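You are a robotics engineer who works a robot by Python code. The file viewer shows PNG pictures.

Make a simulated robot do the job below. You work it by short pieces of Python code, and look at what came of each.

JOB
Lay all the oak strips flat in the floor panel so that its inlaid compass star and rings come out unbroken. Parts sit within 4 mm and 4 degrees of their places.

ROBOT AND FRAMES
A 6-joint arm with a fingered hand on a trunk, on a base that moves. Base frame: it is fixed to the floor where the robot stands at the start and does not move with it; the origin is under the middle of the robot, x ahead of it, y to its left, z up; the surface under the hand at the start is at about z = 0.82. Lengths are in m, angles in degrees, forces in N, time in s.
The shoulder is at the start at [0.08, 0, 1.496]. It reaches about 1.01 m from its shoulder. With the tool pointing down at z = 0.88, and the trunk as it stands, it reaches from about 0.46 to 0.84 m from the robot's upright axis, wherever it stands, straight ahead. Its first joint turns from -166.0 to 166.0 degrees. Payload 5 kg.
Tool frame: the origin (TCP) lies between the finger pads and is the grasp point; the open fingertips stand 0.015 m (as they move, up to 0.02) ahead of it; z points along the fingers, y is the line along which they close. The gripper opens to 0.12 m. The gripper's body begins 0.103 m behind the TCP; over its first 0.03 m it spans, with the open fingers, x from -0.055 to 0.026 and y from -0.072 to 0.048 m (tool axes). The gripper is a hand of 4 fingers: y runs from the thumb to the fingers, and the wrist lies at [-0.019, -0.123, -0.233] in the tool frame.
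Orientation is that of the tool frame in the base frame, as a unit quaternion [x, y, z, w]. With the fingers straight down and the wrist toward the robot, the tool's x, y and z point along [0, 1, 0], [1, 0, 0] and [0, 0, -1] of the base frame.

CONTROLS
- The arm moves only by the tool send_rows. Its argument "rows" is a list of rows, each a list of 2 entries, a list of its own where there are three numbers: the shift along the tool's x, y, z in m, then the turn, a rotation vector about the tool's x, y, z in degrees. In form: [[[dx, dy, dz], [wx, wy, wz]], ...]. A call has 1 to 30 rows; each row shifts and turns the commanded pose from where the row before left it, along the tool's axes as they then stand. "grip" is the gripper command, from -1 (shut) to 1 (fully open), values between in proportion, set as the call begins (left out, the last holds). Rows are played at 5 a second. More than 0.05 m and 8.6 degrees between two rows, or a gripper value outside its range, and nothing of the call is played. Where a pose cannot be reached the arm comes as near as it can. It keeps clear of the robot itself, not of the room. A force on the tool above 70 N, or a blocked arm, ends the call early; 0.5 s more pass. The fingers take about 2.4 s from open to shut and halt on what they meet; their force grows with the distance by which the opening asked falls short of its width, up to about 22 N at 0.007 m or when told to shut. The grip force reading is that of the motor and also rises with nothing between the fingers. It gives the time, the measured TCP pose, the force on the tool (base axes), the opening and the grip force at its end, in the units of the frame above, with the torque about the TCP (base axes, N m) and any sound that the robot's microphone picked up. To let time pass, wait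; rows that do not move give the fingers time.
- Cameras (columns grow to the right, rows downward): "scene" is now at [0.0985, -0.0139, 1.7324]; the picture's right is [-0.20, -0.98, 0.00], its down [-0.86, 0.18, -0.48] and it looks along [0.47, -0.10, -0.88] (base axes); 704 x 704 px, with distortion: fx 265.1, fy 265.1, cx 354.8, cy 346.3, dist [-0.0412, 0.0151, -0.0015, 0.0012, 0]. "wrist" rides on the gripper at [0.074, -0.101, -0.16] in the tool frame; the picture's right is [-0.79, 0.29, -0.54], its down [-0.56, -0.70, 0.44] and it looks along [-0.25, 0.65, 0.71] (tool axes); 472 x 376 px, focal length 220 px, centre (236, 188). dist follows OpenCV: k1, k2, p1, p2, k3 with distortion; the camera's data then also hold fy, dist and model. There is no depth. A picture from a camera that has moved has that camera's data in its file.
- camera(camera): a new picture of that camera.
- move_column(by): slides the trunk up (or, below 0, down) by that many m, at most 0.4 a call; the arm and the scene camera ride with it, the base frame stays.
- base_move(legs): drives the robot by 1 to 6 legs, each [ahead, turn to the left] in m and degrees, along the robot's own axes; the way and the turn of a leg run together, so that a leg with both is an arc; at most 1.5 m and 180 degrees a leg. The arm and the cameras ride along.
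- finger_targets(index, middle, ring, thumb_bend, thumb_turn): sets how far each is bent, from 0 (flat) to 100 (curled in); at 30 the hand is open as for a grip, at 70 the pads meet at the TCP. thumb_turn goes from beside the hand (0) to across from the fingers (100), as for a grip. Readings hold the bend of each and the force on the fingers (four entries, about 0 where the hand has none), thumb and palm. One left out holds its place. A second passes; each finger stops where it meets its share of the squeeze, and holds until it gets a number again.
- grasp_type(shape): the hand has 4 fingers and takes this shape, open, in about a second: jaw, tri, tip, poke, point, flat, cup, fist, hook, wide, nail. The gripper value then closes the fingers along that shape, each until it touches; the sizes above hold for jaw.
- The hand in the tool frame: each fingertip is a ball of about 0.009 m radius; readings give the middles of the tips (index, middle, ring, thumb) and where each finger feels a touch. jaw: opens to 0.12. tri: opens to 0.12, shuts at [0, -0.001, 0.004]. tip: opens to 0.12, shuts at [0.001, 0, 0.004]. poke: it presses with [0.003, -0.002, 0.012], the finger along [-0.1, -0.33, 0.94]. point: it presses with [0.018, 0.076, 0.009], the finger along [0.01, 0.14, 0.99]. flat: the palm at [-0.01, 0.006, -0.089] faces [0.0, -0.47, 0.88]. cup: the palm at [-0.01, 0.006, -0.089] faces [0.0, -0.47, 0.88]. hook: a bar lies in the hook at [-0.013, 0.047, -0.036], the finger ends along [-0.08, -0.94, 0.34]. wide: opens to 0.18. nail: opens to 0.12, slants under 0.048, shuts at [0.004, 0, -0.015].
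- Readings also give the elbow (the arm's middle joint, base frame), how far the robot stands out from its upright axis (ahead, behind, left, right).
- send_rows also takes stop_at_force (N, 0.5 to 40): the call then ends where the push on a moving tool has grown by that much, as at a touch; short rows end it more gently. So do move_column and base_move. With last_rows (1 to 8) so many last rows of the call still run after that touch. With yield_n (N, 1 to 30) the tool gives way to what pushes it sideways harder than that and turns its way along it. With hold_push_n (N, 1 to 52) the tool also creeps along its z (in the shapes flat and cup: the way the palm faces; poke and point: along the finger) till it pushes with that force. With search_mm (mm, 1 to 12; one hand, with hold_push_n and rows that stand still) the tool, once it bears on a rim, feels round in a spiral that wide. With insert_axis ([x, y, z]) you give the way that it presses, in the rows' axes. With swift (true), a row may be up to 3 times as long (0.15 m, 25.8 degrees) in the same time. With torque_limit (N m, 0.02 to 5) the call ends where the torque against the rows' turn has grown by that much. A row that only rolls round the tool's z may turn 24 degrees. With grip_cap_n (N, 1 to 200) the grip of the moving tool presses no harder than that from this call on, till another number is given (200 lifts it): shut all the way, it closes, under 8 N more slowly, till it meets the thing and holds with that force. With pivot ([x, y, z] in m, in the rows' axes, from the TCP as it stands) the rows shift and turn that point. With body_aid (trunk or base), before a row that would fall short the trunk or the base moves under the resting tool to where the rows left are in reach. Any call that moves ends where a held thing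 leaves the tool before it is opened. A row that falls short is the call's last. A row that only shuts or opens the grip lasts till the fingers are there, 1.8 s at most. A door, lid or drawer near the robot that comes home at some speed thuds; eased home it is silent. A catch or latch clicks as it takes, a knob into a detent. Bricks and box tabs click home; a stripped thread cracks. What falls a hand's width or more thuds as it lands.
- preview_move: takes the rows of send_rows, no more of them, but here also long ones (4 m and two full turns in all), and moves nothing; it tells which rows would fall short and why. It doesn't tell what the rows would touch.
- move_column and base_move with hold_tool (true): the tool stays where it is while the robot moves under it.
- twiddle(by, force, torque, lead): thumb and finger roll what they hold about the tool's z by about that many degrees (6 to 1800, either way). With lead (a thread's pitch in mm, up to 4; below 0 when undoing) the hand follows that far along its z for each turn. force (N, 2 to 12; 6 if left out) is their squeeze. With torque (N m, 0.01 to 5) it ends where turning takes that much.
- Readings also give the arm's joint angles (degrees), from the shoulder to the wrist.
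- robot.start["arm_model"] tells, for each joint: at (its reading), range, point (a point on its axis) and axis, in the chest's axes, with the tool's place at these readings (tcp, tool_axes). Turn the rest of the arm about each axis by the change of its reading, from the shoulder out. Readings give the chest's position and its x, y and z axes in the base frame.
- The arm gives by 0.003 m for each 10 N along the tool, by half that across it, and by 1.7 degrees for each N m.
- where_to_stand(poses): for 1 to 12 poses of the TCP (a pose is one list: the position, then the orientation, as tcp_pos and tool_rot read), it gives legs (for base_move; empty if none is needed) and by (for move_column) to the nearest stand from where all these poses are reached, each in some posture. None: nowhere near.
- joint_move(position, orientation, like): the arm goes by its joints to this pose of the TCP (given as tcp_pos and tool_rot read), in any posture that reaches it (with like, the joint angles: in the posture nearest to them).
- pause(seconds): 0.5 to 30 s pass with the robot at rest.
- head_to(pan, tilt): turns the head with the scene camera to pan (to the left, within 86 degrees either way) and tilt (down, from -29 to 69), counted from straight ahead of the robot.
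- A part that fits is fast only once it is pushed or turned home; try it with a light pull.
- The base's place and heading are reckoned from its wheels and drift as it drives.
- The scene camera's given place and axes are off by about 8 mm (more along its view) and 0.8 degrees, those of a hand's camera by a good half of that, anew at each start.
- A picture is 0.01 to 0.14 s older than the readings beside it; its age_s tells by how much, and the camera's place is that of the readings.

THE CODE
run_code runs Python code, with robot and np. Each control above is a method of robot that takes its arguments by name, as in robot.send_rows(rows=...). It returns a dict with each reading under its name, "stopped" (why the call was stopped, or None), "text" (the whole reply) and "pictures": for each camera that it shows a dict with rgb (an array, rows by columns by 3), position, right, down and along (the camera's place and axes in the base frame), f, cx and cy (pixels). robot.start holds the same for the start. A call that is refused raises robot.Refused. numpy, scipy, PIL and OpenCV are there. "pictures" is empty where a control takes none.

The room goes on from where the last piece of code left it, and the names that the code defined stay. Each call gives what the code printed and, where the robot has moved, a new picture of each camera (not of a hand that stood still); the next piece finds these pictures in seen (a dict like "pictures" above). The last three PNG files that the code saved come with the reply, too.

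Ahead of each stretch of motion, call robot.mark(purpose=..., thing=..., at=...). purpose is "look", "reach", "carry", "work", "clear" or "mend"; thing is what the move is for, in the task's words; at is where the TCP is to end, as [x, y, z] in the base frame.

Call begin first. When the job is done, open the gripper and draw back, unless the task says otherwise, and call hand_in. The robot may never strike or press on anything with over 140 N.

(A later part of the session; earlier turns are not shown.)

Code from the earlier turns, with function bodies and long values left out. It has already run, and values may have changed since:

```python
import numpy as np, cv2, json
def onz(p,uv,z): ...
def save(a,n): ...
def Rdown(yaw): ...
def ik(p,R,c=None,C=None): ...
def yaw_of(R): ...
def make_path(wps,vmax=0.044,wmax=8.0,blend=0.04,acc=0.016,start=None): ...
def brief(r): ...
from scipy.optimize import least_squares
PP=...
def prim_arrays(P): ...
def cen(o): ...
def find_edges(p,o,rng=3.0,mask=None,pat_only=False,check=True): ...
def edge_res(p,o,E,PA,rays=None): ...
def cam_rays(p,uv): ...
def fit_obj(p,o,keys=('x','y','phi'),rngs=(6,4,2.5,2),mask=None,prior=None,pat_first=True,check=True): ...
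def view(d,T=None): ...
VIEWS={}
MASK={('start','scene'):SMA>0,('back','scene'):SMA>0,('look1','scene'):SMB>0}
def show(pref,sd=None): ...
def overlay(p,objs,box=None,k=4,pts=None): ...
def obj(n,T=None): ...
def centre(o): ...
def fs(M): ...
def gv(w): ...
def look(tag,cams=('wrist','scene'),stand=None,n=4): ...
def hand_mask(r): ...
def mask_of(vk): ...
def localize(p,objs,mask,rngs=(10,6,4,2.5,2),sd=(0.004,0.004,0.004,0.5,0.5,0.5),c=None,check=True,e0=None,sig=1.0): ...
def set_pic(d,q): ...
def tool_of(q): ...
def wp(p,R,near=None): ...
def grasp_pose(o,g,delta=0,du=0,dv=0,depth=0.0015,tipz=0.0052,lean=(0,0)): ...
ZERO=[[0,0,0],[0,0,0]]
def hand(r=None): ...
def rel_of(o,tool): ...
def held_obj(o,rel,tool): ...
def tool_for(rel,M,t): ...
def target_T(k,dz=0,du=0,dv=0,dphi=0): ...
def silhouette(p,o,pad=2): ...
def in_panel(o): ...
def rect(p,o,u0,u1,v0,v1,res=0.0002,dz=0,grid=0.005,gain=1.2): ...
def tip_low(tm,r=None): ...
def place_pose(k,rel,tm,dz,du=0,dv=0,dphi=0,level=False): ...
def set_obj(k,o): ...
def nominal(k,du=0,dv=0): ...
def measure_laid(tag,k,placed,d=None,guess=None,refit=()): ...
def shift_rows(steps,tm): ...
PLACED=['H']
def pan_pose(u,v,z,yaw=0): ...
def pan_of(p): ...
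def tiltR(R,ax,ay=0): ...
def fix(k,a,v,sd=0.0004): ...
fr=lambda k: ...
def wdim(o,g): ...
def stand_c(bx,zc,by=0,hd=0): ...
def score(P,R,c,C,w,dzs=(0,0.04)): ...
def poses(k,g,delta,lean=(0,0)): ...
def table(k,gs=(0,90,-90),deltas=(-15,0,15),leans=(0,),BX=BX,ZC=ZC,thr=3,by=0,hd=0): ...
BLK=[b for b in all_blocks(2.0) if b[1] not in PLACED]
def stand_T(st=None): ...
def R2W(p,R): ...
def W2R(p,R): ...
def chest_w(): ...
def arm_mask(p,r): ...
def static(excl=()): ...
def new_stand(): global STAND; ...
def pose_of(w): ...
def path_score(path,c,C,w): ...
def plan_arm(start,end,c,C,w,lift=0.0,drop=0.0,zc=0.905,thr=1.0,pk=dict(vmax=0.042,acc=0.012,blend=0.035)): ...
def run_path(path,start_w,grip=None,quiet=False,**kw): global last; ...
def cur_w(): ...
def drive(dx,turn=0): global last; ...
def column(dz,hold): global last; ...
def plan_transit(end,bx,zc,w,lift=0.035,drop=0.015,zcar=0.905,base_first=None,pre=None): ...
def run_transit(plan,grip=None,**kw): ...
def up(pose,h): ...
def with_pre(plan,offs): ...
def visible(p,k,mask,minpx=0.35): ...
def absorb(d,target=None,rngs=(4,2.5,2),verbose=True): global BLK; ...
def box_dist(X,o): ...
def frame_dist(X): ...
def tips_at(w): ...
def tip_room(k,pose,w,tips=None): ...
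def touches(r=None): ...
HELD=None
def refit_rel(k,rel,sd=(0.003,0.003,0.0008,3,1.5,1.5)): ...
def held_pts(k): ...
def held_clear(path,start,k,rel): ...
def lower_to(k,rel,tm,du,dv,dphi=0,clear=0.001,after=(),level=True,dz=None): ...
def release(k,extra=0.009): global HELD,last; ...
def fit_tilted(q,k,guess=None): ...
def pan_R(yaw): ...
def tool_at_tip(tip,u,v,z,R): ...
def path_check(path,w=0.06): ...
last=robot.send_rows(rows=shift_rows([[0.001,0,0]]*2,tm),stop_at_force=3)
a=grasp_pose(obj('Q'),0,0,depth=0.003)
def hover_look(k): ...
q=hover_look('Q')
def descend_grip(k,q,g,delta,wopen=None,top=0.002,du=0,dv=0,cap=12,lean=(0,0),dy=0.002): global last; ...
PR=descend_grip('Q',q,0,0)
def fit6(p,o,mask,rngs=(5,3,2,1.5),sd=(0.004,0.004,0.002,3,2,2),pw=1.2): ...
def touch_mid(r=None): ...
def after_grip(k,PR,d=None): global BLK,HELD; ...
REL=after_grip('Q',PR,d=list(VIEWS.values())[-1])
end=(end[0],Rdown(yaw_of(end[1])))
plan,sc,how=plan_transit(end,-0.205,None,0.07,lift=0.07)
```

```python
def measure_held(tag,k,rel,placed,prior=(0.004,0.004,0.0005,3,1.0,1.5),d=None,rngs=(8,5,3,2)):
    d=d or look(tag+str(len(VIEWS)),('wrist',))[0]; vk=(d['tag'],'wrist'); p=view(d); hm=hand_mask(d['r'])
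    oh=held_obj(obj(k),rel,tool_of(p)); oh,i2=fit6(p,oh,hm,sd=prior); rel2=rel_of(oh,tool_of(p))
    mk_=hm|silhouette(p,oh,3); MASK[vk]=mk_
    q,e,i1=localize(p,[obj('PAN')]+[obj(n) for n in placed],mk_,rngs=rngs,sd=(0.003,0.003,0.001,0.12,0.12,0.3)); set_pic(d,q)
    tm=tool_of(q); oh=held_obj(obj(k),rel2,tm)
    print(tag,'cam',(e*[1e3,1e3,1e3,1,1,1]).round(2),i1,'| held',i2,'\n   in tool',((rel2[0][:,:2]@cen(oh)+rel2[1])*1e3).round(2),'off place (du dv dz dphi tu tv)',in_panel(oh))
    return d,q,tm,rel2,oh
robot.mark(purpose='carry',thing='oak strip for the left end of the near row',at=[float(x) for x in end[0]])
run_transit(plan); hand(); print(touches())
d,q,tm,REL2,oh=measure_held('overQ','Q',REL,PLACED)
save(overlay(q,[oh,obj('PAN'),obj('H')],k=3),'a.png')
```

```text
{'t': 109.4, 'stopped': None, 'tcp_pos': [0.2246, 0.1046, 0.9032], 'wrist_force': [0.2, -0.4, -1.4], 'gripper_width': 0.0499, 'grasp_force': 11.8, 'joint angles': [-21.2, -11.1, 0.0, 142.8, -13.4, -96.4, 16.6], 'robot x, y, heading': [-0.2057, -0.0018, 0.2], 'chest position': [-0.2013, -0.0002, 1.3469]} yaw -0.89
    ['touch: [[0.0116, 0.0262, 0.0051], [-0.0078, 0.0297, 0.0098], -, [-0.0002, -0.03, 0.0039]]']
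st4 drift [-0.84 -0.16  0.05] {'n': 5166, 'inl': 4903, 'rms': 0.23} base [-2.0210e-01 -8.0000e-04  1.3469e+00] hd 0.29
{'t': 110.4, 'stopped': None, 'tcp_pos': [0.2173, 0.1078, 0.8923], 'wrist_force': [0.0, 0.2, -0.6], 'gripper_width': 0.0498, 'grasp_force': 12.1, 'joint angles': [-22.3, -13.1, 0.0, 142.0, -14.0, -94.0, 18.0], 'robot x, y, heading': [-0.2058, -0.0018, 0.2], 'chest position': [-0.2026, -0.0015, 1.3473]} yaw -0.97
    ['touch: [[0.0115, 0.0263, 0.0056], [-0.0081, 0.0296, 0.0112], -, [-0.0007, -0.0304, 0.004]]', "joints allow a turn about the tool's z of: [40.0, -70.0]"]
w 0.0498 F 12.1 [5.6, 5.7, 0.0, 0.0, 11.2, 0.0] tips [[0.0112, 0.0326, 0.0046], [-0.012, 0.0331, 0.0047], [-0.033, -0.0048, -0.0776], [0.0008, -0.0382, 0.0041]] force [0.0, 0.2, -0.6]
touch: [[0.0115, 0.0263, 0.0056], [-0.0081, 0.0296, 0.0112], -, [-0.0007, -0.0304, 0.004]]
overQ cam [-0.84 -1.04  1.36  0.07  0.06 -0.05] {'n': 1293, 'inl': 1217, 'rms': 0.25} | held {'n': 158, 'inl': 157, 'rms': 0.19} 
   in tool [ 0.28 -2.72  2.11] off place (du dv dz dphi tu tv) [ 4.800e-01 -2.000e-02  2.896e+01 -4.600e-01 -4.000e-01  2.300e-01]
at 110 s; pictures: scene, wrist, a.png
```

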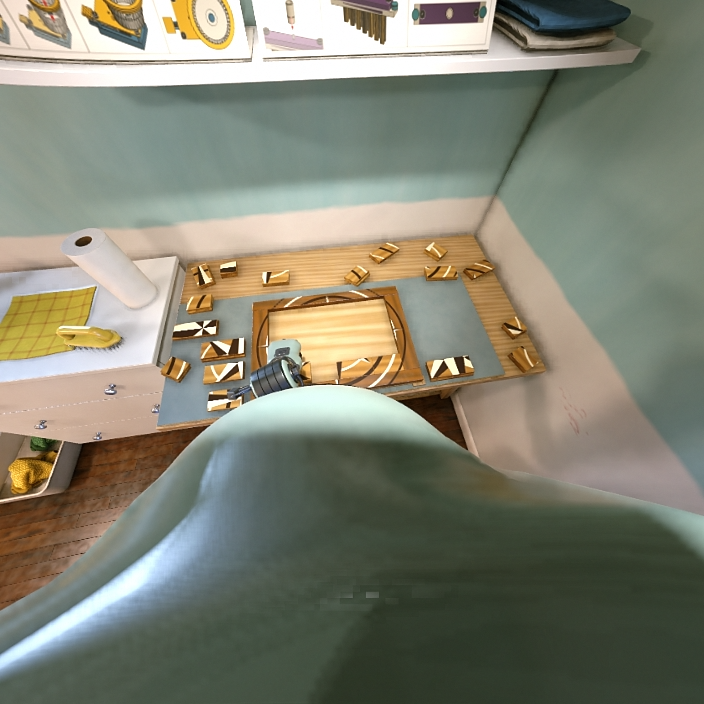

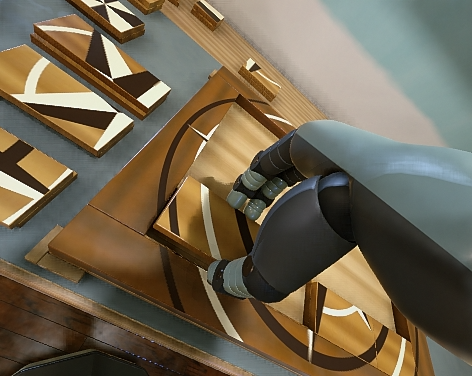

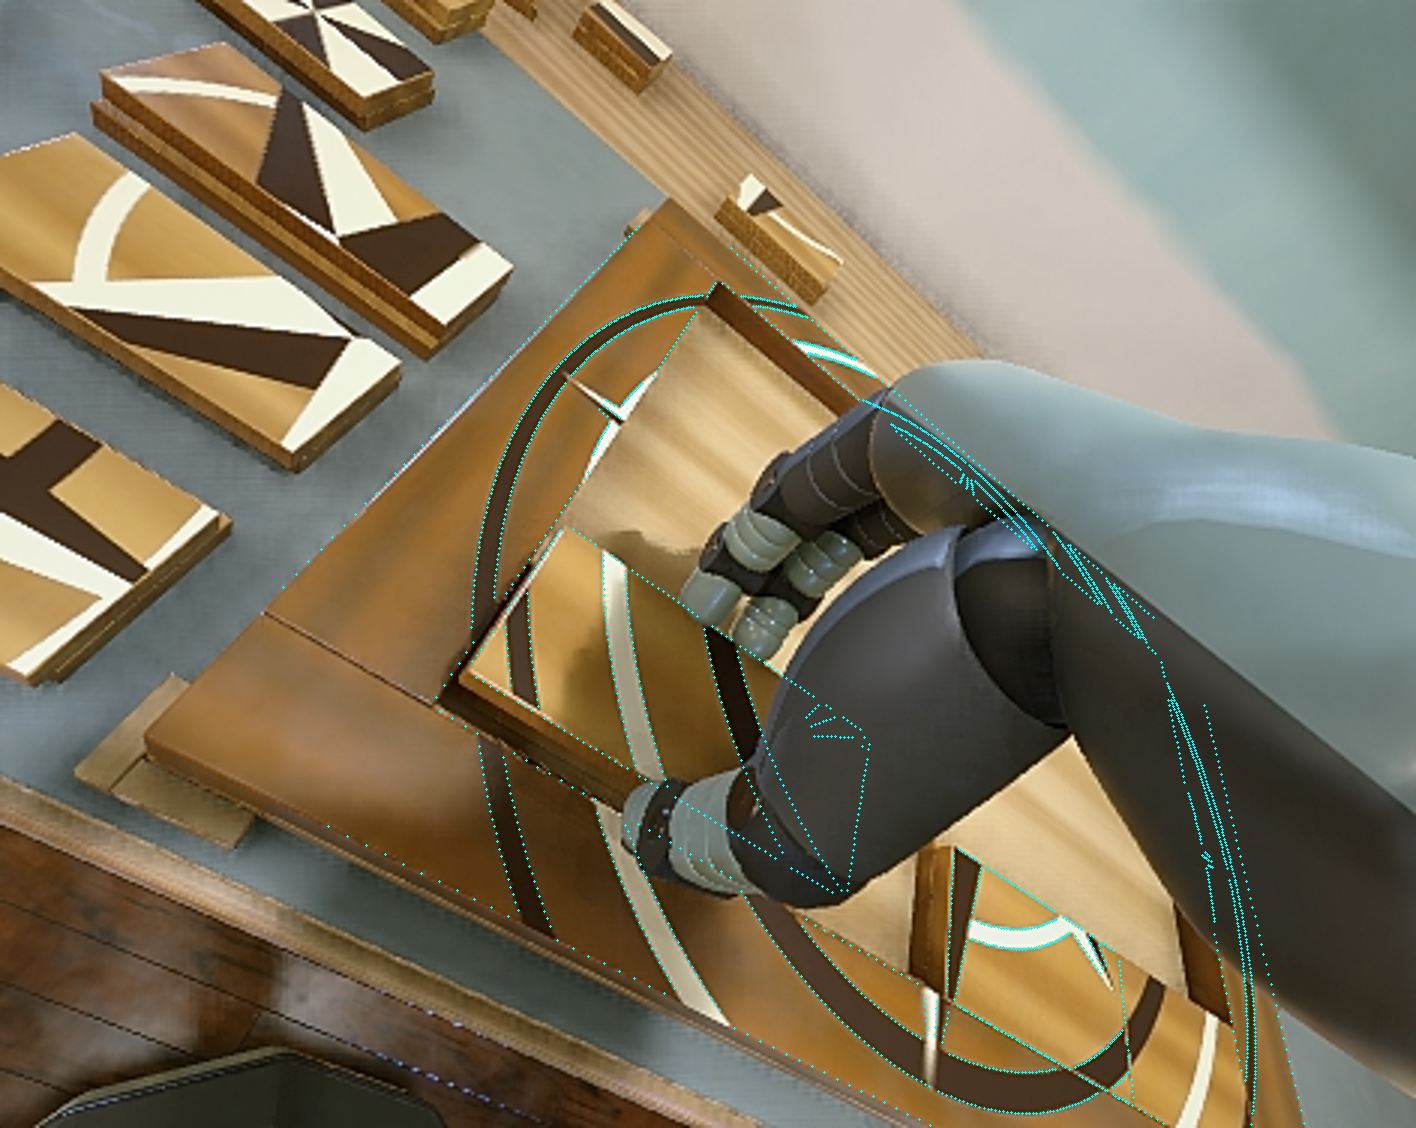

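```python
np.set_printoptions(suppress=True,linewidth=200)
def measure_laid(tag,k,placed,d=None,guess=None,refit=()):
    d=d or look(tag+str(len(VIEWS)),('wrist',))[0]; vk=(d['tag'],'wrist'); p=view(d); hm=hand_mask(d['r']); MASK[vk]=hm
    q,e,i1=localize(p,[obj('PAN')]+[obj(n) for n in placed if n not in refit and n!=k],hm,rngs=(8,5,3,2),sd=(0.003,0.003,0.001,0.12,0.12,0.3)); set_pic(d,q)
    out={}; global FREE
    for n in [k]+list(refit):
        g=guess if(guess and n==k) else(nominal(n) if n==k else obj(n))
        o,i2=fit_obj(q,g,mask=hm,rngs=(5,3,2,1.5)); o6,i3=fit6(q,o,hm,rngs=(3,2,1.5),sd=(0.004,0.004,0.004,3,6,6),pw=0.5)
        print(tag,n,'flat',in_panel(o)[[0,1,3]],i2,'| free',in_panel(o6),i3); out[n]=o
        if n==k: FREE=in_panel(o6)
    print('   cam',(e*[1e3,1e3,1e3,1,1,1]).round(2),i1)
    return d,q,out
lower_to('Q',REL2,tm,0.0012,0.003,after=[(-0.0008,0,0),(-0.0008,0,0)],level=False)
d,q,tm,REL2,oh=measure_held('lowQ','Q',REL,PLACED)
g=in_panel(oh)
if g[1]>2.0 and g[2]<15.5 and not last['stopped']: q=release('Q')
```

```text
{'t': 112.1, 'stopped': None, 'tcp_pos': [0.2203, 0.1075, 0.8757], 'wrist_force': [0.3, 0.6, -1.2], 'gripper_width': 0.0493, 'grasp_force': 12.5, 'joint angles': [-21.8, -13.9, 0.0, 139.6, -13.4, -90.6, 18.1], 'robot x, y, heading': [-0.2058, -0.0018, 0.2], 'chest position': [-0.203, -0.0014, 1.3473]} yaw -0.49
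    ['touch: [[0.0111, 0.0265, 0.0051], [-0.0089, 0.0291, 0.0103], -, [-0.0005, -0.0305, 0.0041]]', "joints allow a turn about the tool's z of: [40.0, -80.0]"]
aim dz 13.7 touch: [[0.0111, 0.0265, 0.0051], [-0.0089, 0.0291, 0.0103], -, [-0.0005, -0.0305, 0.0041]] [5.4, 6.0, 0.1, 0.0, 11.4, 0.0]
lowQ cam [ 0.17 -0.99 -0.27  0.04  0.09 -0.04] {'n': 1173, 'inl': 1102, 'rms': 0.25} | held {'n': 162, 'inl': 162, 'rms': 0.14} 
   in tool [-0.17 -2.71  2.16] off place (du dv dz dphi tu tv) [-0.15  3.77 12.91  1.36 -0.59 -0.17]
w 0.0604 F 0.1 [0.1, 0.1, 0.0, 0.1, 0.0, 0.0] tips [[0.0115, 0.0403, 0.0044], [-0.0113, 0.0391, 0.0046], [-0.0334, -0.0082, -0.0656], [-0.0001, -0.0406, 0.0041]] force [-0.3, 0.2, -0.5]
no touch
laidQ40 Q flat [-0.45  2.49  0.32] {'n': 193, 'inl': 193, 'rms': 0.15} | free [-0.32  2.89 -0.54  0.29  0.29 -0.36] {'n': 194, 'inl': 194, 'rms': 0.13}
   cam [ 0.5  -0.73 -0.16  0.03  0.12 -0.09] {'n': 1196, 'inl': 1119, 'rms': 0.26}
at 114 s; pictures: scene, wrist, a.png
```

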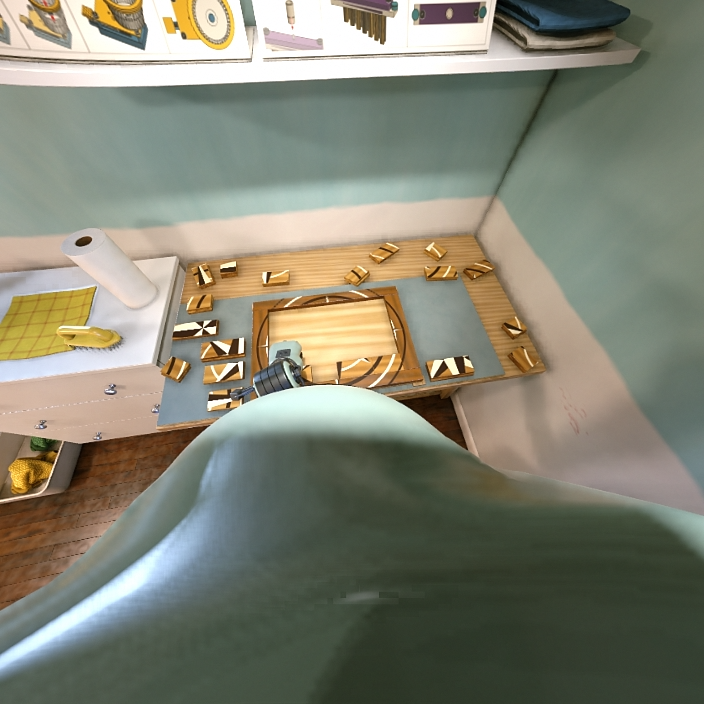

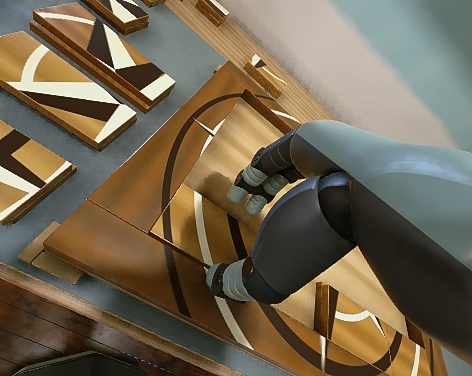

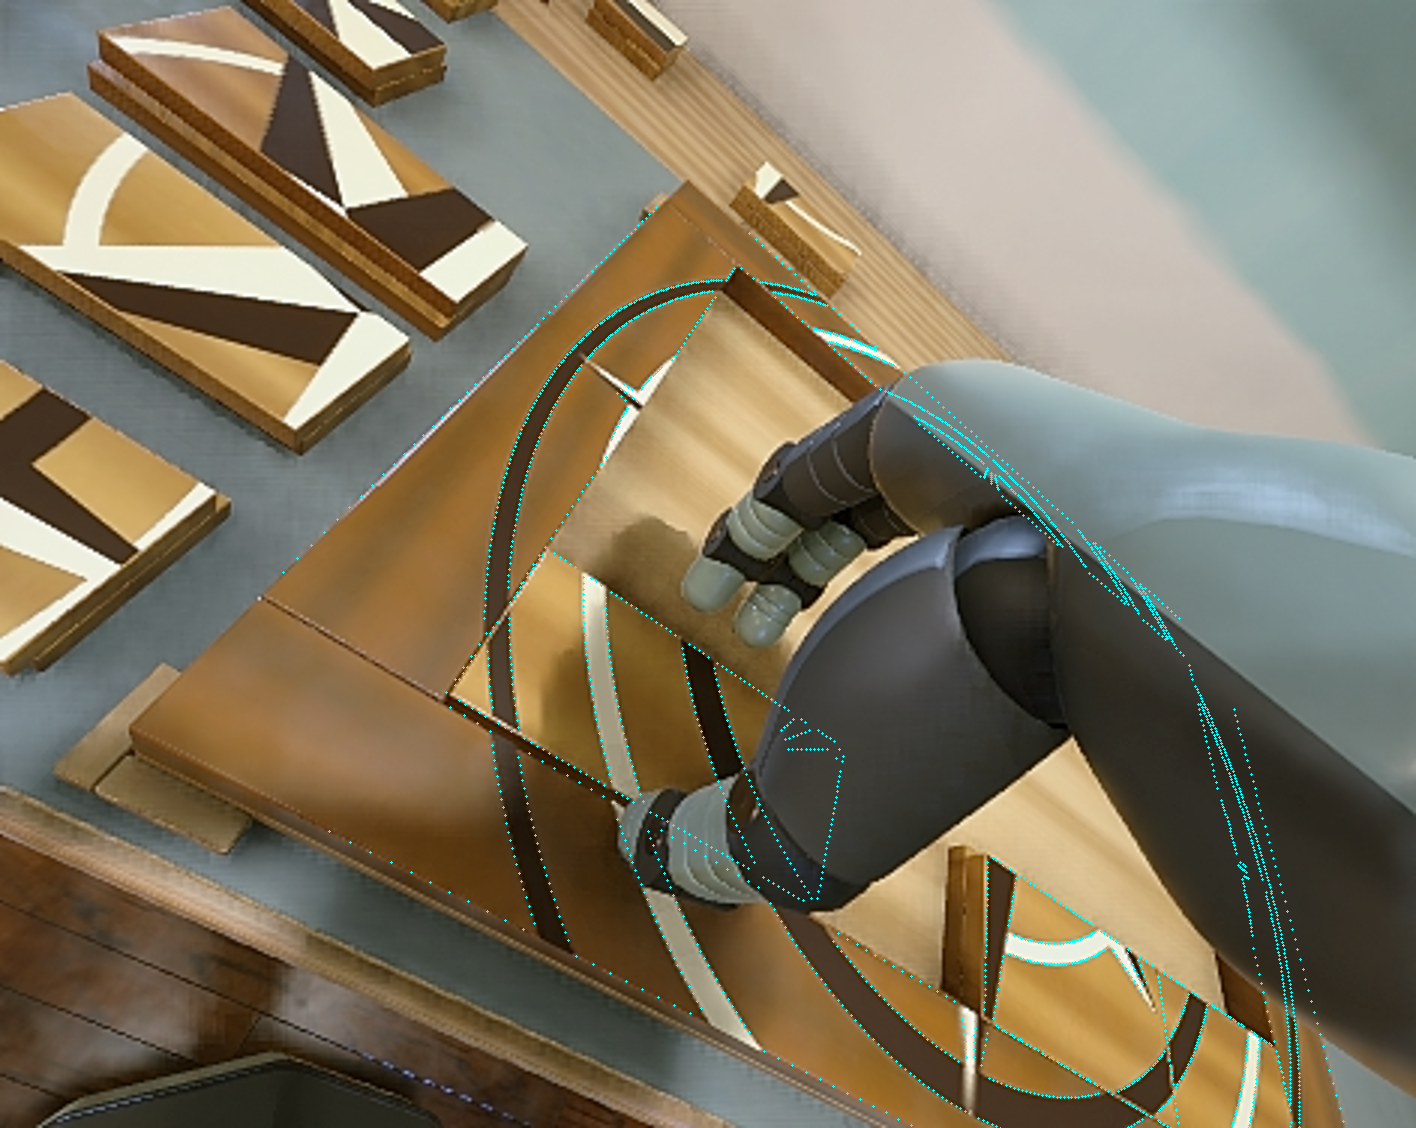

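```python
def push_across(k,q,dv_to,tight=False,yaw=0,du=0.0):
    tm=tool_of(q); o=obj(k); g=in_panel(o); tips=np.array(last['fingertips']); tip=(tips[0]+tips[1])/2; tip[2]=0.0048
    R=tiltR(pan_R(yaw),8); zb=0.0018; rr=0.0080; u=cen(o)[0]+g[0]*1e-3; ve=o['v1']+g[1]*1e-3; y=yaw_of(tm[1])
    B_=tool_at_tip(tip,u,ve+rr+0.004,zb,R); C_=tool_at_tip(tip,u+du,o['v1']+dv_to+rr-(0.0015 if tight else 0.0003),zb,R)
    path=make_path([wp(*B_,y)],start=tm,vmax=0.004,acc=0.004,wmax=2.7); path+=make_path([wp(*C_,y)],start=B_,vmax=0.0025,acc=0.0025)
    robot.mark(purpose='work',thing='oak strip: draw it home',at=[float(x) for x in C_[0]])
    assert path_check(path,0.065)>0,path_check(path,0.065)
    run_path(path,tm,stop_at_force=3); print(touches(),last['finger forces'])
    d,q,out=measure_laid('push'+k,k,PLACED,guess=nominal(k,g[0]*1e-3,dv_to)); set_obj(k,out[k]); print('arm error',((pan_of(tool_of(q)[0])-pan_of(C_[0]))*1e3).round(1))
    save(overlay(q,[obj(n) for n in PLACED+['PAN']],k=3),'a.png'); return q
q=push_across('Q',q,-0.0006,tight=True,du=-0.001)
print('column check',[ (z,onz(view(VIEWS[('overK','wrist')]),[[27,146],[120,205]],z).round(3).tolist()) for z in(0.15,0.2,0.25)])
```

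```text
{'t': 115.9, 'stopped': None, 'tcp_pos': [0.2098, 0.1083, 0.8736], 'wrist_force': [2.8, -0.7, 0.4], 'gripper_width': 0.0621, 'grasp_force': 0.1, 'joint angles': [-20.0, -9.8, 0.0, 138.4, -10.4, -101.0, 17.1], 'robot x, y, heading': [-0.2057, -0.0018, 0.2], 'chest position': [-0.2027, -0.0015, 1.3473]} yaw -1.30
    ['touch: [[0.0118, 0.0344, 0.0089], [-0.0114, 0.034, 0.0087], -, -]', "joints allow a turn about the tool's z of: [30.0, -70.0]"]
touch: [[0.0118, 0.0344, 0.0089], [-0.0114, 0.034, 0.0087], -, -] [1.1, 1.5, 0.0, 0.1, 0.1, 0.0]
pushQ Q flat [-0.16 -0.53 -0.01] {'n': 183, 'inl': 182, 'rms': 0.18} | free [ 0.06  0.16 -1.05  0.05  0.98 -0.68] {'n': 183, 'inl': 182, 'rms': 0.16}
   cam [ 0.13 -0.67 -0.34  0.05  0.06 -0.01] {'n': 1256, 'inl': 1176, 'rms': 0.27}
arm error [1.3 0.  0.3]
column check [(0.15, [[-0.296, 0.179, 0.15], [0.069, 0.122, 0.15]]), (0.2, [[-0.272, 0.154, 0.2], [0.072, 0.1, 0.2]]), (0.25, [[-0.249, 0.129, 0.25], [0.076, 0.078, 0.25]])]
at 116 s; pictures: scene, wrist, a.png
```

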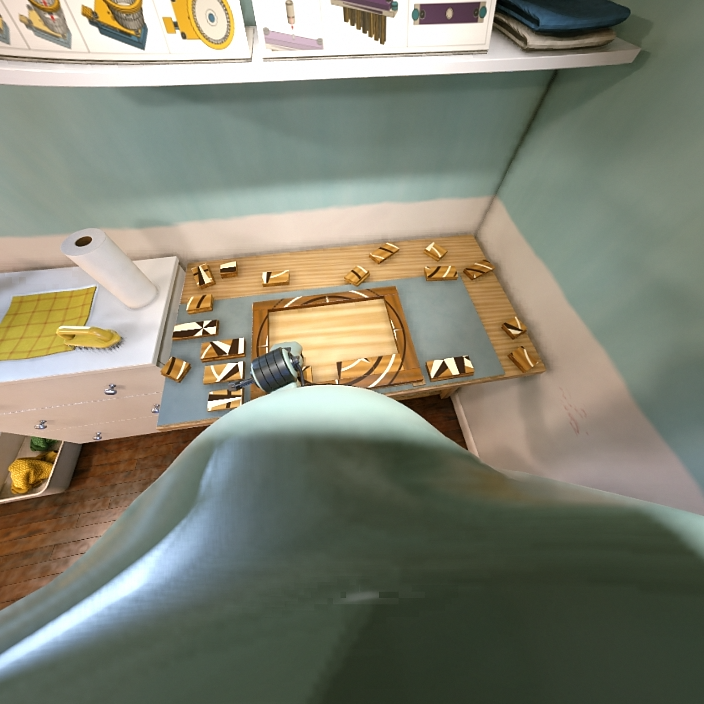

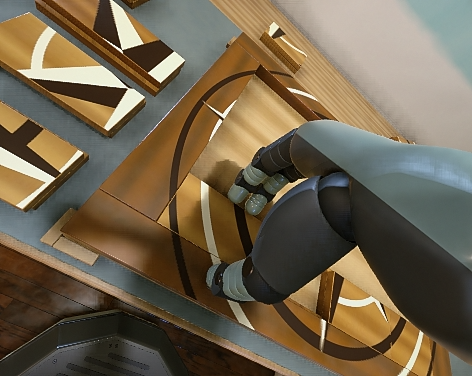

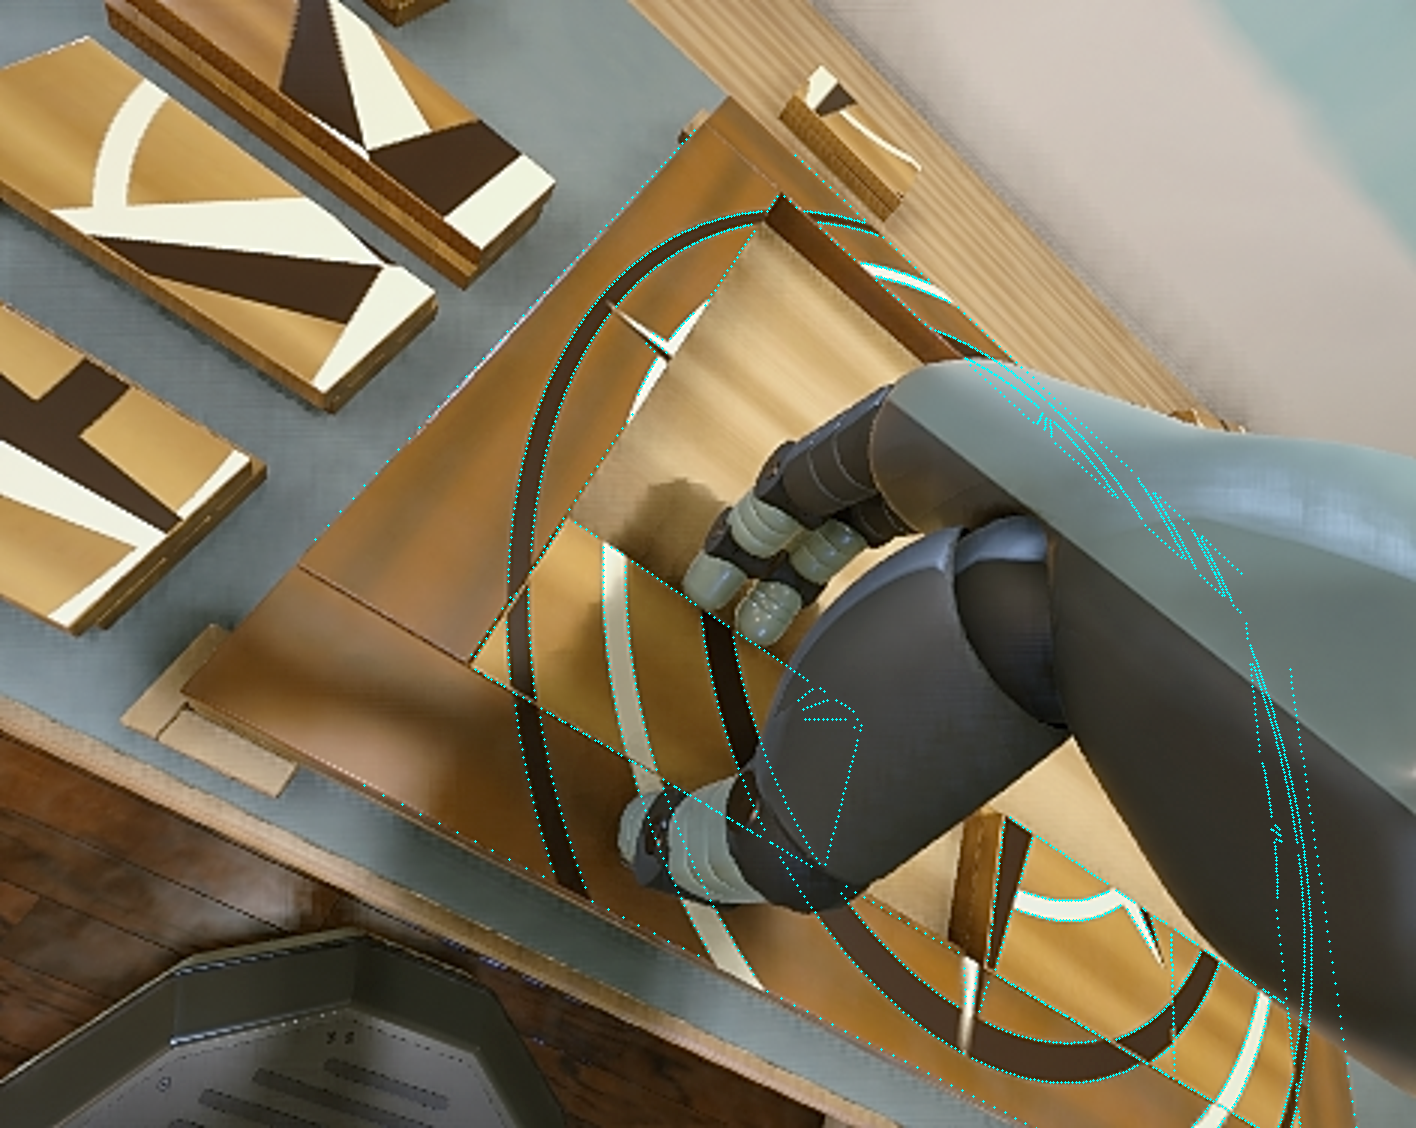

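```python
def poses(k,g,delta,lean=(0,0),dv=0.003):
    o=obj(k); P,R=grasp_pose(o,g,delta,depth=0.003,lean=lean); rel=rel_of(o,(P,R)); return (P,R),tool_for(rel,*target_T(k,0.013,0,dv))
for de in(-8,0,8):
    a,b=poses('N',-90,de); print('delta',de,'place',[(zc,round(score(*b,*stand_c(-0.202,zc),0.09,(0,0.02)),1)) for zc in(1.555,1.5,1.45)])
    for bx in(0.08,0.10,0.12,0.14):
        print('   ',bx,[float(round(score(*a,*stand_c(bx,zc),0.09,(0,0.05)),1)) for zc in(1.38,1.35,1.32,1.29,1.26,1.23)])
```

```text
delta -8 place [(1.555, np.float64(4.3)), (1.5, np.float64(-3.3)), (1.45, np.float64(-9.9))]
    0.08 [-99.0, -99.0, -99.0, 2.2, 6.1, 8.6]
    0.1 [-99.0, -99.0, 3.1, 7.2, 9.9, 11.9]
    0.12 [-99.0, 3.1, 7.6, 10.6, 12.8, 10.6]
    0.14 [2.0, 7.4, 10.8, 13.3, 10.8, 8.1]
delta 0 place [(1.555, np.float64(8.3)), (1.5, np.float64(0.8)), (1.45, np.float64(-5.8))]
    0.08 [-99.0, -99.0, -99.0, -99.0, -99.0, 1.0]
    0.1 [-99.0, -99.0, -99.0, -3.1, 3.6, 6.6]
    0.12 [-99.0, -99.0, -1.0, 4.9, 8.0, 9.2]
    0.14 [-99.0, -1.4, 5.2, 8.7, 9.2, 6.3]
delta 8 place [(1.555, np.float64(12.7)), (1.5, np.float64(5.3)), (1.45, np.float64(-1.4))]
    0.08 [-99.0, -99.0, -99.0, -99.0, -99.0, -99.0]
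    0.1 [-99.0, -99.0, -99.0, -99.0, -99.0, -99.0]
    0.12 [-99.0, -99.0, -99.0, -99.0, 0.2, 4.3]
    0.14 [-99.0, -99.0, -99.0, 1.9, 5.9, 5.1]
at 116 s; pictures: none, as the robot has not moved
```

```python
a,b=poses('N',-90,-4)
plan,sc,how=plan_transit(up(a,0.04),0.11,1.27,0.096,lift=0.04); print(sc,how,[x[0] for x in plan])
print(np.round([x[0] for x in plan[0][1]],3)[::2])
```

```text
4.0815593662847505 (1, 0, ('col', 'base'), (0, 0, 0.5), (0, 0, 0.5), array([ 0.361, -0.505,  0.897]), 33) ['arm', 'col', 'base', 'arm2']
[[ 0.209  0.108  0.88 ]
 [ 0.215  0.084  0.912]
 [ 0.234  0.007  0.911]
 [ 0.253 -0.07   0.909]
 [ 0.272 -0.147  0.907]
 [ 0.291 -0.224  0.905]
 [ 0.311 -0.301  0.903]
 [ 0.33  -0.379  0.901]
 [ 0.349 -0.456  0.899]
 [ 0.36  -0.5    0.897]]
at 116 s; pictures: none, as the robot has not moved
```

```python
robot.mark(purpose='reach',thing='last oak strip of the near row',at=[float(x) for x in a[0]])
run_transit(with_pre(plan,[(0.003,0,0)]),grip=gv(0.096)); hand()
q=hover_look('N'); print(tip_room('N',grasp_pose(obj('N'),-90,-4,depth=0.003),0.096))
```

```text
{'t': 122.5, 'stopped': None, 'tcp_pos': [0.3631, -0.5053, 0.8945], 'wrist_force': [0.1, -0.3, 0.2], 'gripper_width': 0.0953, 'grasp_force': 0.2, 'joint angles': [56.4, 58.4, 0.0, 44.4, 37.5, -99.5, -81.1], 'robot x, y, heading': [-0.2058, -0.0018, 0.2], 'chest position': [-0.2029, -0.0006, 1.2695]} yaw 32.46
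{'t': 128.7, 'stopped': "stopped in leg 1: the robot was blocked (the scanner: something stands in the base's way); the commanded pose is now the measured one", 'tcp_pos': [0.5772, -0.5058, 0.8935], 'wrist_force': [-0.2, 0.4, 1.0], 'gripper_width': 0.0953, 'grasp_force': 0.2, 'joint angles': [56.5, 58.4, 0.0, 44.2, 37.5, -99.4, -81.2], 'robot x, y, heading': [0.0143, 0.0048, 0.2], 'chest position': [0.0138, -0.0012, 1.2704]} yaw 32.26
    ["stopped in leg 1: the robot was blocked (the scanner: something stands in the base's way); the commanded pose is now the measured one"]
st5 drift [1.94 0.67 0.02] {'n': 3776, 'inl': 3612, 'rms': 0.2} base [ 0.0157 -0.0006  1.2704] hd 0.09
Traceback (most recent call last):
  File "code71", line 3, in <module>
    run_transit(with_pre(plan,[(0.003,0,0)]),grip=gv(0.096)); hand()
    ~~~~~~~~~~~^^^^^^^^^^^^^^^^^^^^^^^^^^^^^^^^^^^^^^^^^^^^^
  File "code41", line 40, in run_transit
    if s_<=0: raise RuntimeError('last leg out of reach %s'%s_)
              ^^^^^^^^^^^^^^^^^^^^^^^^^^^^^^^^^^^^^^^^^^^^^^^^^
RuntimeError: last leg out of reach -99.0
at 129 s; pictures: scene, wrist
```

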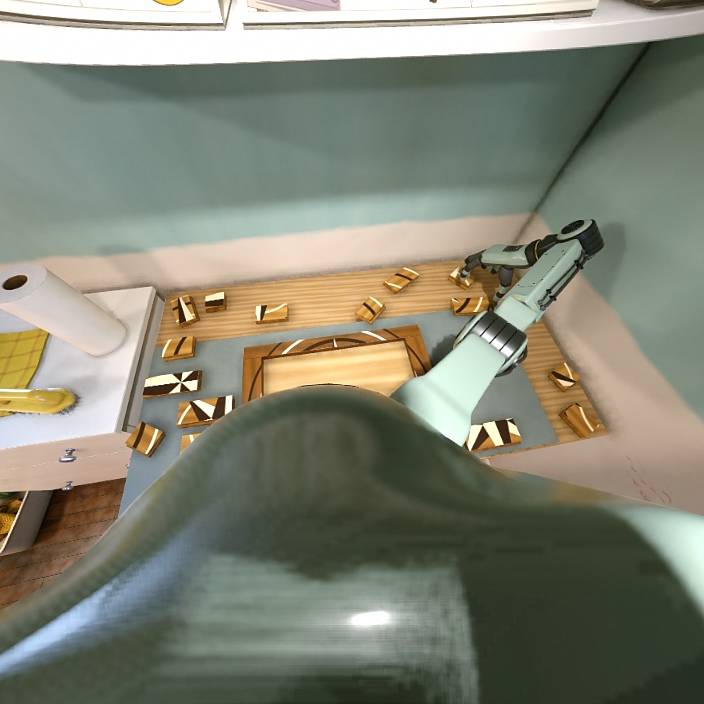

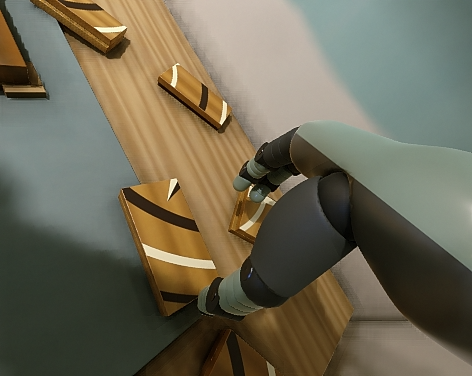

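```python
a,b=poses('N',-90,-4); st=cur_w()
for bx,by,hd in((-0.006,-0.112,-36),(-0.025,-0.098,-36),(-0.04,-0.087,-36)):
    print(bx,by,[float(round(score(*a,*stand_c(bx,zc,by,hd),0.09,(0,0.05)),1)) for zc in(1.32,1.29,1.27,1.25)])
P1=st[0]-[0.175,0,0]
for bx,by,hd in((-0.16,0,0),(-0.16,0,-18),(-0.16,0,-36),(-0.08,-0.056,-36),(-0.006,-0.112,-36)):
    c,C=stand_c(bx,1.27,by,hd); print(hd,round(score(P1,st[1],c,C,0.09,(0,)),1),ik(P1,st[1],c,C).round(0))
```

```text
-0.006 -0.112 [12.0, 14.4, 15.7, 16.8]
-0.025 -0.098 [4.6, 8.2, 10.0, 11.5]
-0.04 -0.087 [-99.0, -0.7, 3.2, 5.5]
0 11.5 [  56.   58.    0.   45.   37. -100.  -81.]
-18 12.7 [  37.   54.    0.   53.   38. -102.  -77.]
-36 11.9 [  17.   52.    0.   58.   38. -103.  -74.]
-36 -0.3 [  20.   38.    0.   86.   41. -115.  -67.]
-36 -8.7 [  23.   27.    0.  105.   46. -124.  -62.]
at 129 s; pictures: none, as the robot has not moved
```

```python
drive(-0.175)
last=robot.base_move(legs=[[0,-36]],hold_tool=True); brief(last)
new_stand(); c,C=chest_w()
plan,sc,how=plan_transit(up(a,0.04),c[0]+0.175,None,0.096,lift=0.0,base_first=(1,)); print(sc,how,[x[0] for x in plan])
```

```text
{'t': 130.3, 'stopped': None, 'tcp_pos': [0.4079, -0.5084, 0.8926], 'wrist_force': [0.8, -0.1, -0.6], 'gripper_width': 0.0953, 'grasp_force': 0.0, 'joint angles': [56.5, 58.4, 0.0, 44.2, 37.5, -99.4, -81.2], 'robot x, y, heading': [-0.1523, -0.0019, -0.1], 'chest position': [-0.1526, -0.0005, 1.2702]} yaw 32.10
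{'t': 138.5, 'stopped': "stopped in leg 1: the robot was blocked (the scanner: something stands in the base's way); the commanded pose is now the measured one", 'tcp_pos': [0.4014, -0.5152, 0.8946], 'wrist_force': [-0.3, -0.4, -0.6], 'gripper_width': 0.0953, 'grasp_force': 0.0, 'joint angles': [20.2, 52.1, 0.0, 57.4, 37.7, -103.0, -74.5], 'robot x, y, heading': [-0.1541, 0.0038, -34.3], 'chest position': [-0.1556, -0.0004, 1.2694]} yaw 31.18
    ["stopped in leg 1: the robot was blocked (the scanner: something stands in the base's way); the commanded pose is now the measured one"]
st6 drift [1.42 0.84 0.01] {'n': 4321, 'inl': 4134, 'rms': 0.22} base [-0.1542  0.0004  1.2694] hd -34.06
12.172767024239278 (1, 0, ('col', 'base'), (0, 0, 0.5), (0, 0, 0.5), array([ 0.53 , -0.406,  0.897]), 33) ['arm', 'base', 'arm2']
at 139 s; pictures: scene, wrist
```

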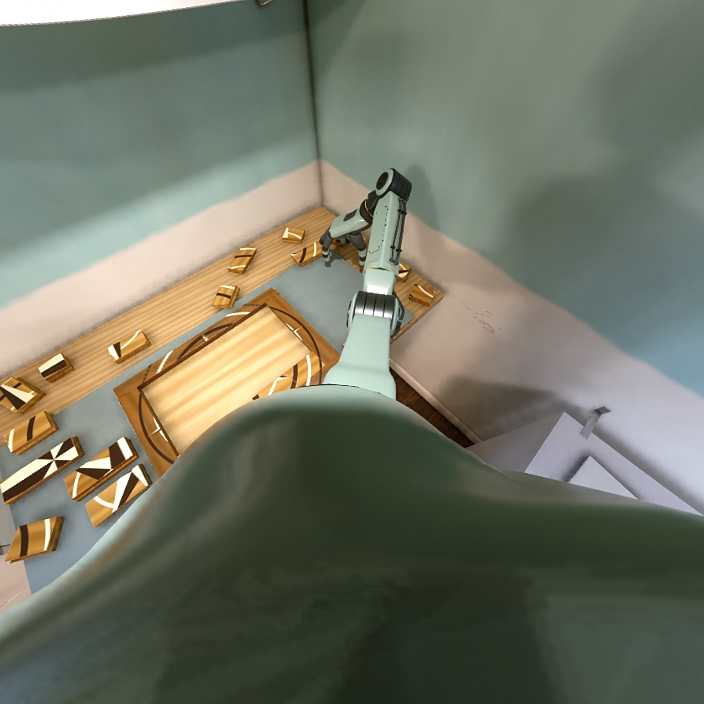

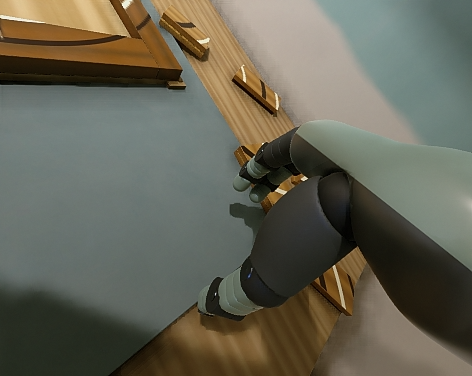

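```python
run_transit(plan); hand()
q=hover_look('N'); print(tip_room('N',grasp_pose(obj('N'),-90,-4,depth=0.003),0.096))
```

```text
{'t': 142.2, 'stopped': None, 'tcp_pos': [0.6748, -0.5082, 0.8979], 'wrist_force': [-1.3, -0.3, 1.2], 'gripper_width': 0.0953, 'grasp_force': 0.0, 'joint angles': [6.3, 54.3, 0.0, 53.4, 35.1, -94.3, -66.2], 'robot x, y, heading': [-0.0062, -0.0995, -34.4], 'chest position': [-0.0091, -0.0982, 1.2698]} yaw 32.61
st7 drift [3.07 1.27 0.09] {'n': 2470, 'inl': 2392, 'rms': 0.23} base [-0.0059 -0.0975  1.2698] hd -34.07
{'t': 143.3, 'stopped': None, 'tcp_pos': [0.671, -0.508, 0.8805], 'wrist_force': [1.3, -0.3, -0.7], 'gripper_width': 0.0953, 'grasp_force': 0.1, 'joint angles': [6.4, 52.8, 0.0, 53.6, 35.1, -93.3, -66.9], 'robot x, y, heading': [-0.0063, -0.0994, -34.4], 'chest position': [-0.0078, -0.1002, 1.2692]} yaw 32.61
    ["joints allow a turn about the tool's z of: [160.0, -20.0]"]
w 0.0953 F 0.1 [0.1, 0.0, 0.0, 0.1, 0.0, 0.1] tips [[0.0117, 0.057, 0.0037], [-0.011, 0.0566, 0.0038], [-0.0333, -0.008, -0.0655], [-0.0002, -0.0577, 0.004]] force [1.3, -0.3, -0.7]
cam [0.9 1.9 0.1] {'N': (165, 0.34, [0.3, -0.3, 0.0]), 'M': (284, 0.25, [-0.2, -0.2, -0.0]), 'O': (185, 0.2, [0.7, -0.7, -0.0])}
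('N',) x=0.6748 y=-0.5064 phi=126.5522 u0=-0.0708 u1=0.0019 v0=-0.1422 v1=-0.0861 dz=-0.0000 tu=-0.0004 tv=0.0004
{'N': [11.2, 9.7, 12.0]}
at 143 s; pictures: scene, wrist, a.png
```

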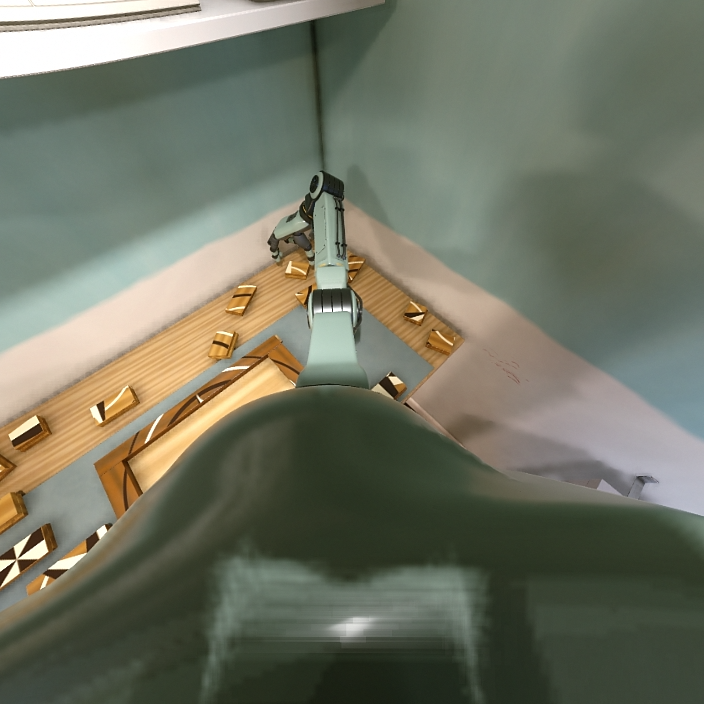

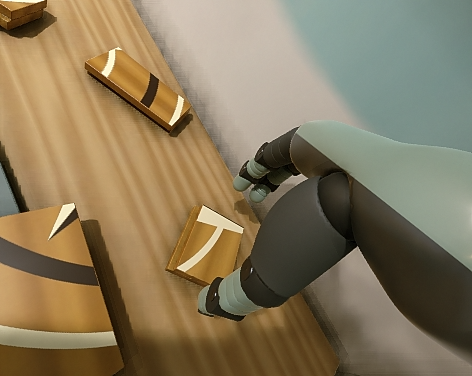

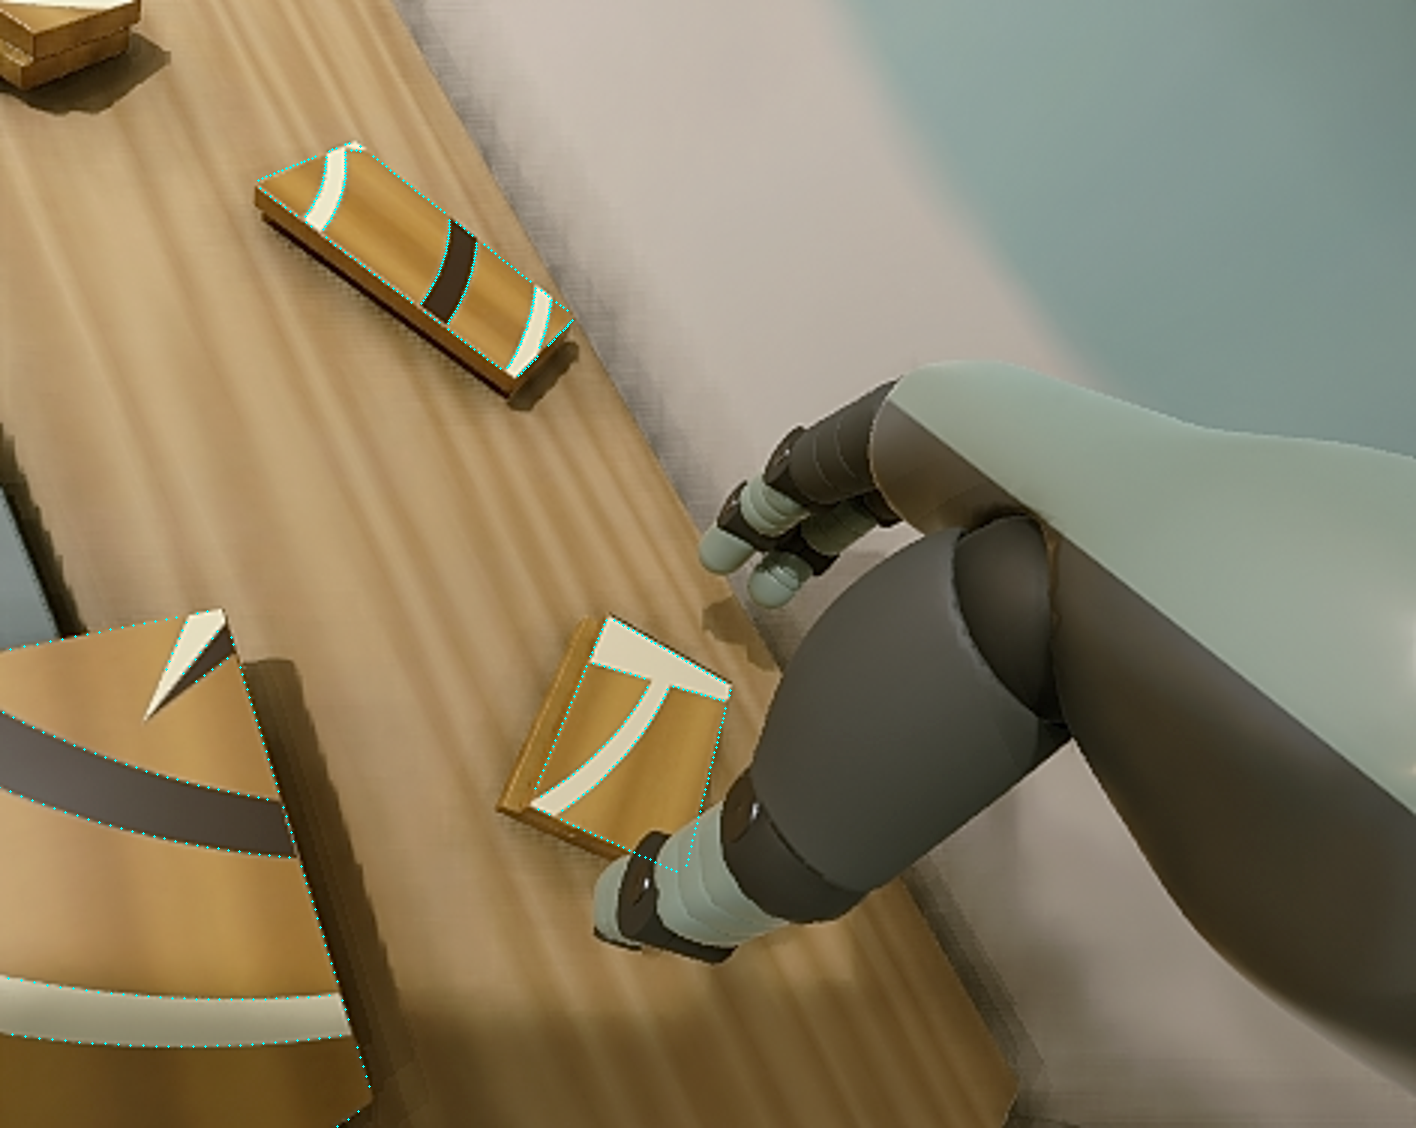

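```python
print(score(*grasp_pose(obj('N'),-90,0,depth=0.003),*chest_w(),0.096,(0,0.07)))
PR=descend_grip('N',q,-90,0,dv=0.003); REL=after_grip('N',PR)
```

```text
11.935759911081163
w 0.0676 F 12.1 [6.7, 5.4, 0.0, 0.0, 12.0, 0.0] tips [[0.0119, 0.0409, 0.0042], [-0.0106, 0.042, 0.0051], [-0.0329, -0.007, -0.0751], [0.0, -0.0459, 0.0039]] force [0.3, 0.6, -0.6]
touch: [[0.012, 0.0346, 0.0058], [-0.0113, 0.0348, 0.0049], -, [0.0005, -0.0388, 0.0046]]
arm error [-1.4  1.  -1. ] {'n': 466, 'inl': 458, 'rms': 0.32} | strip moved [-1.  -0.4  0. ] 0.1 [-0.1 -0. ] {'n': 107, 'inl': 107, 'rms': 0.13} in tool [-4.46 -2.5   0.96]
at 148 s; pictures: scene, wrist, a.png
```

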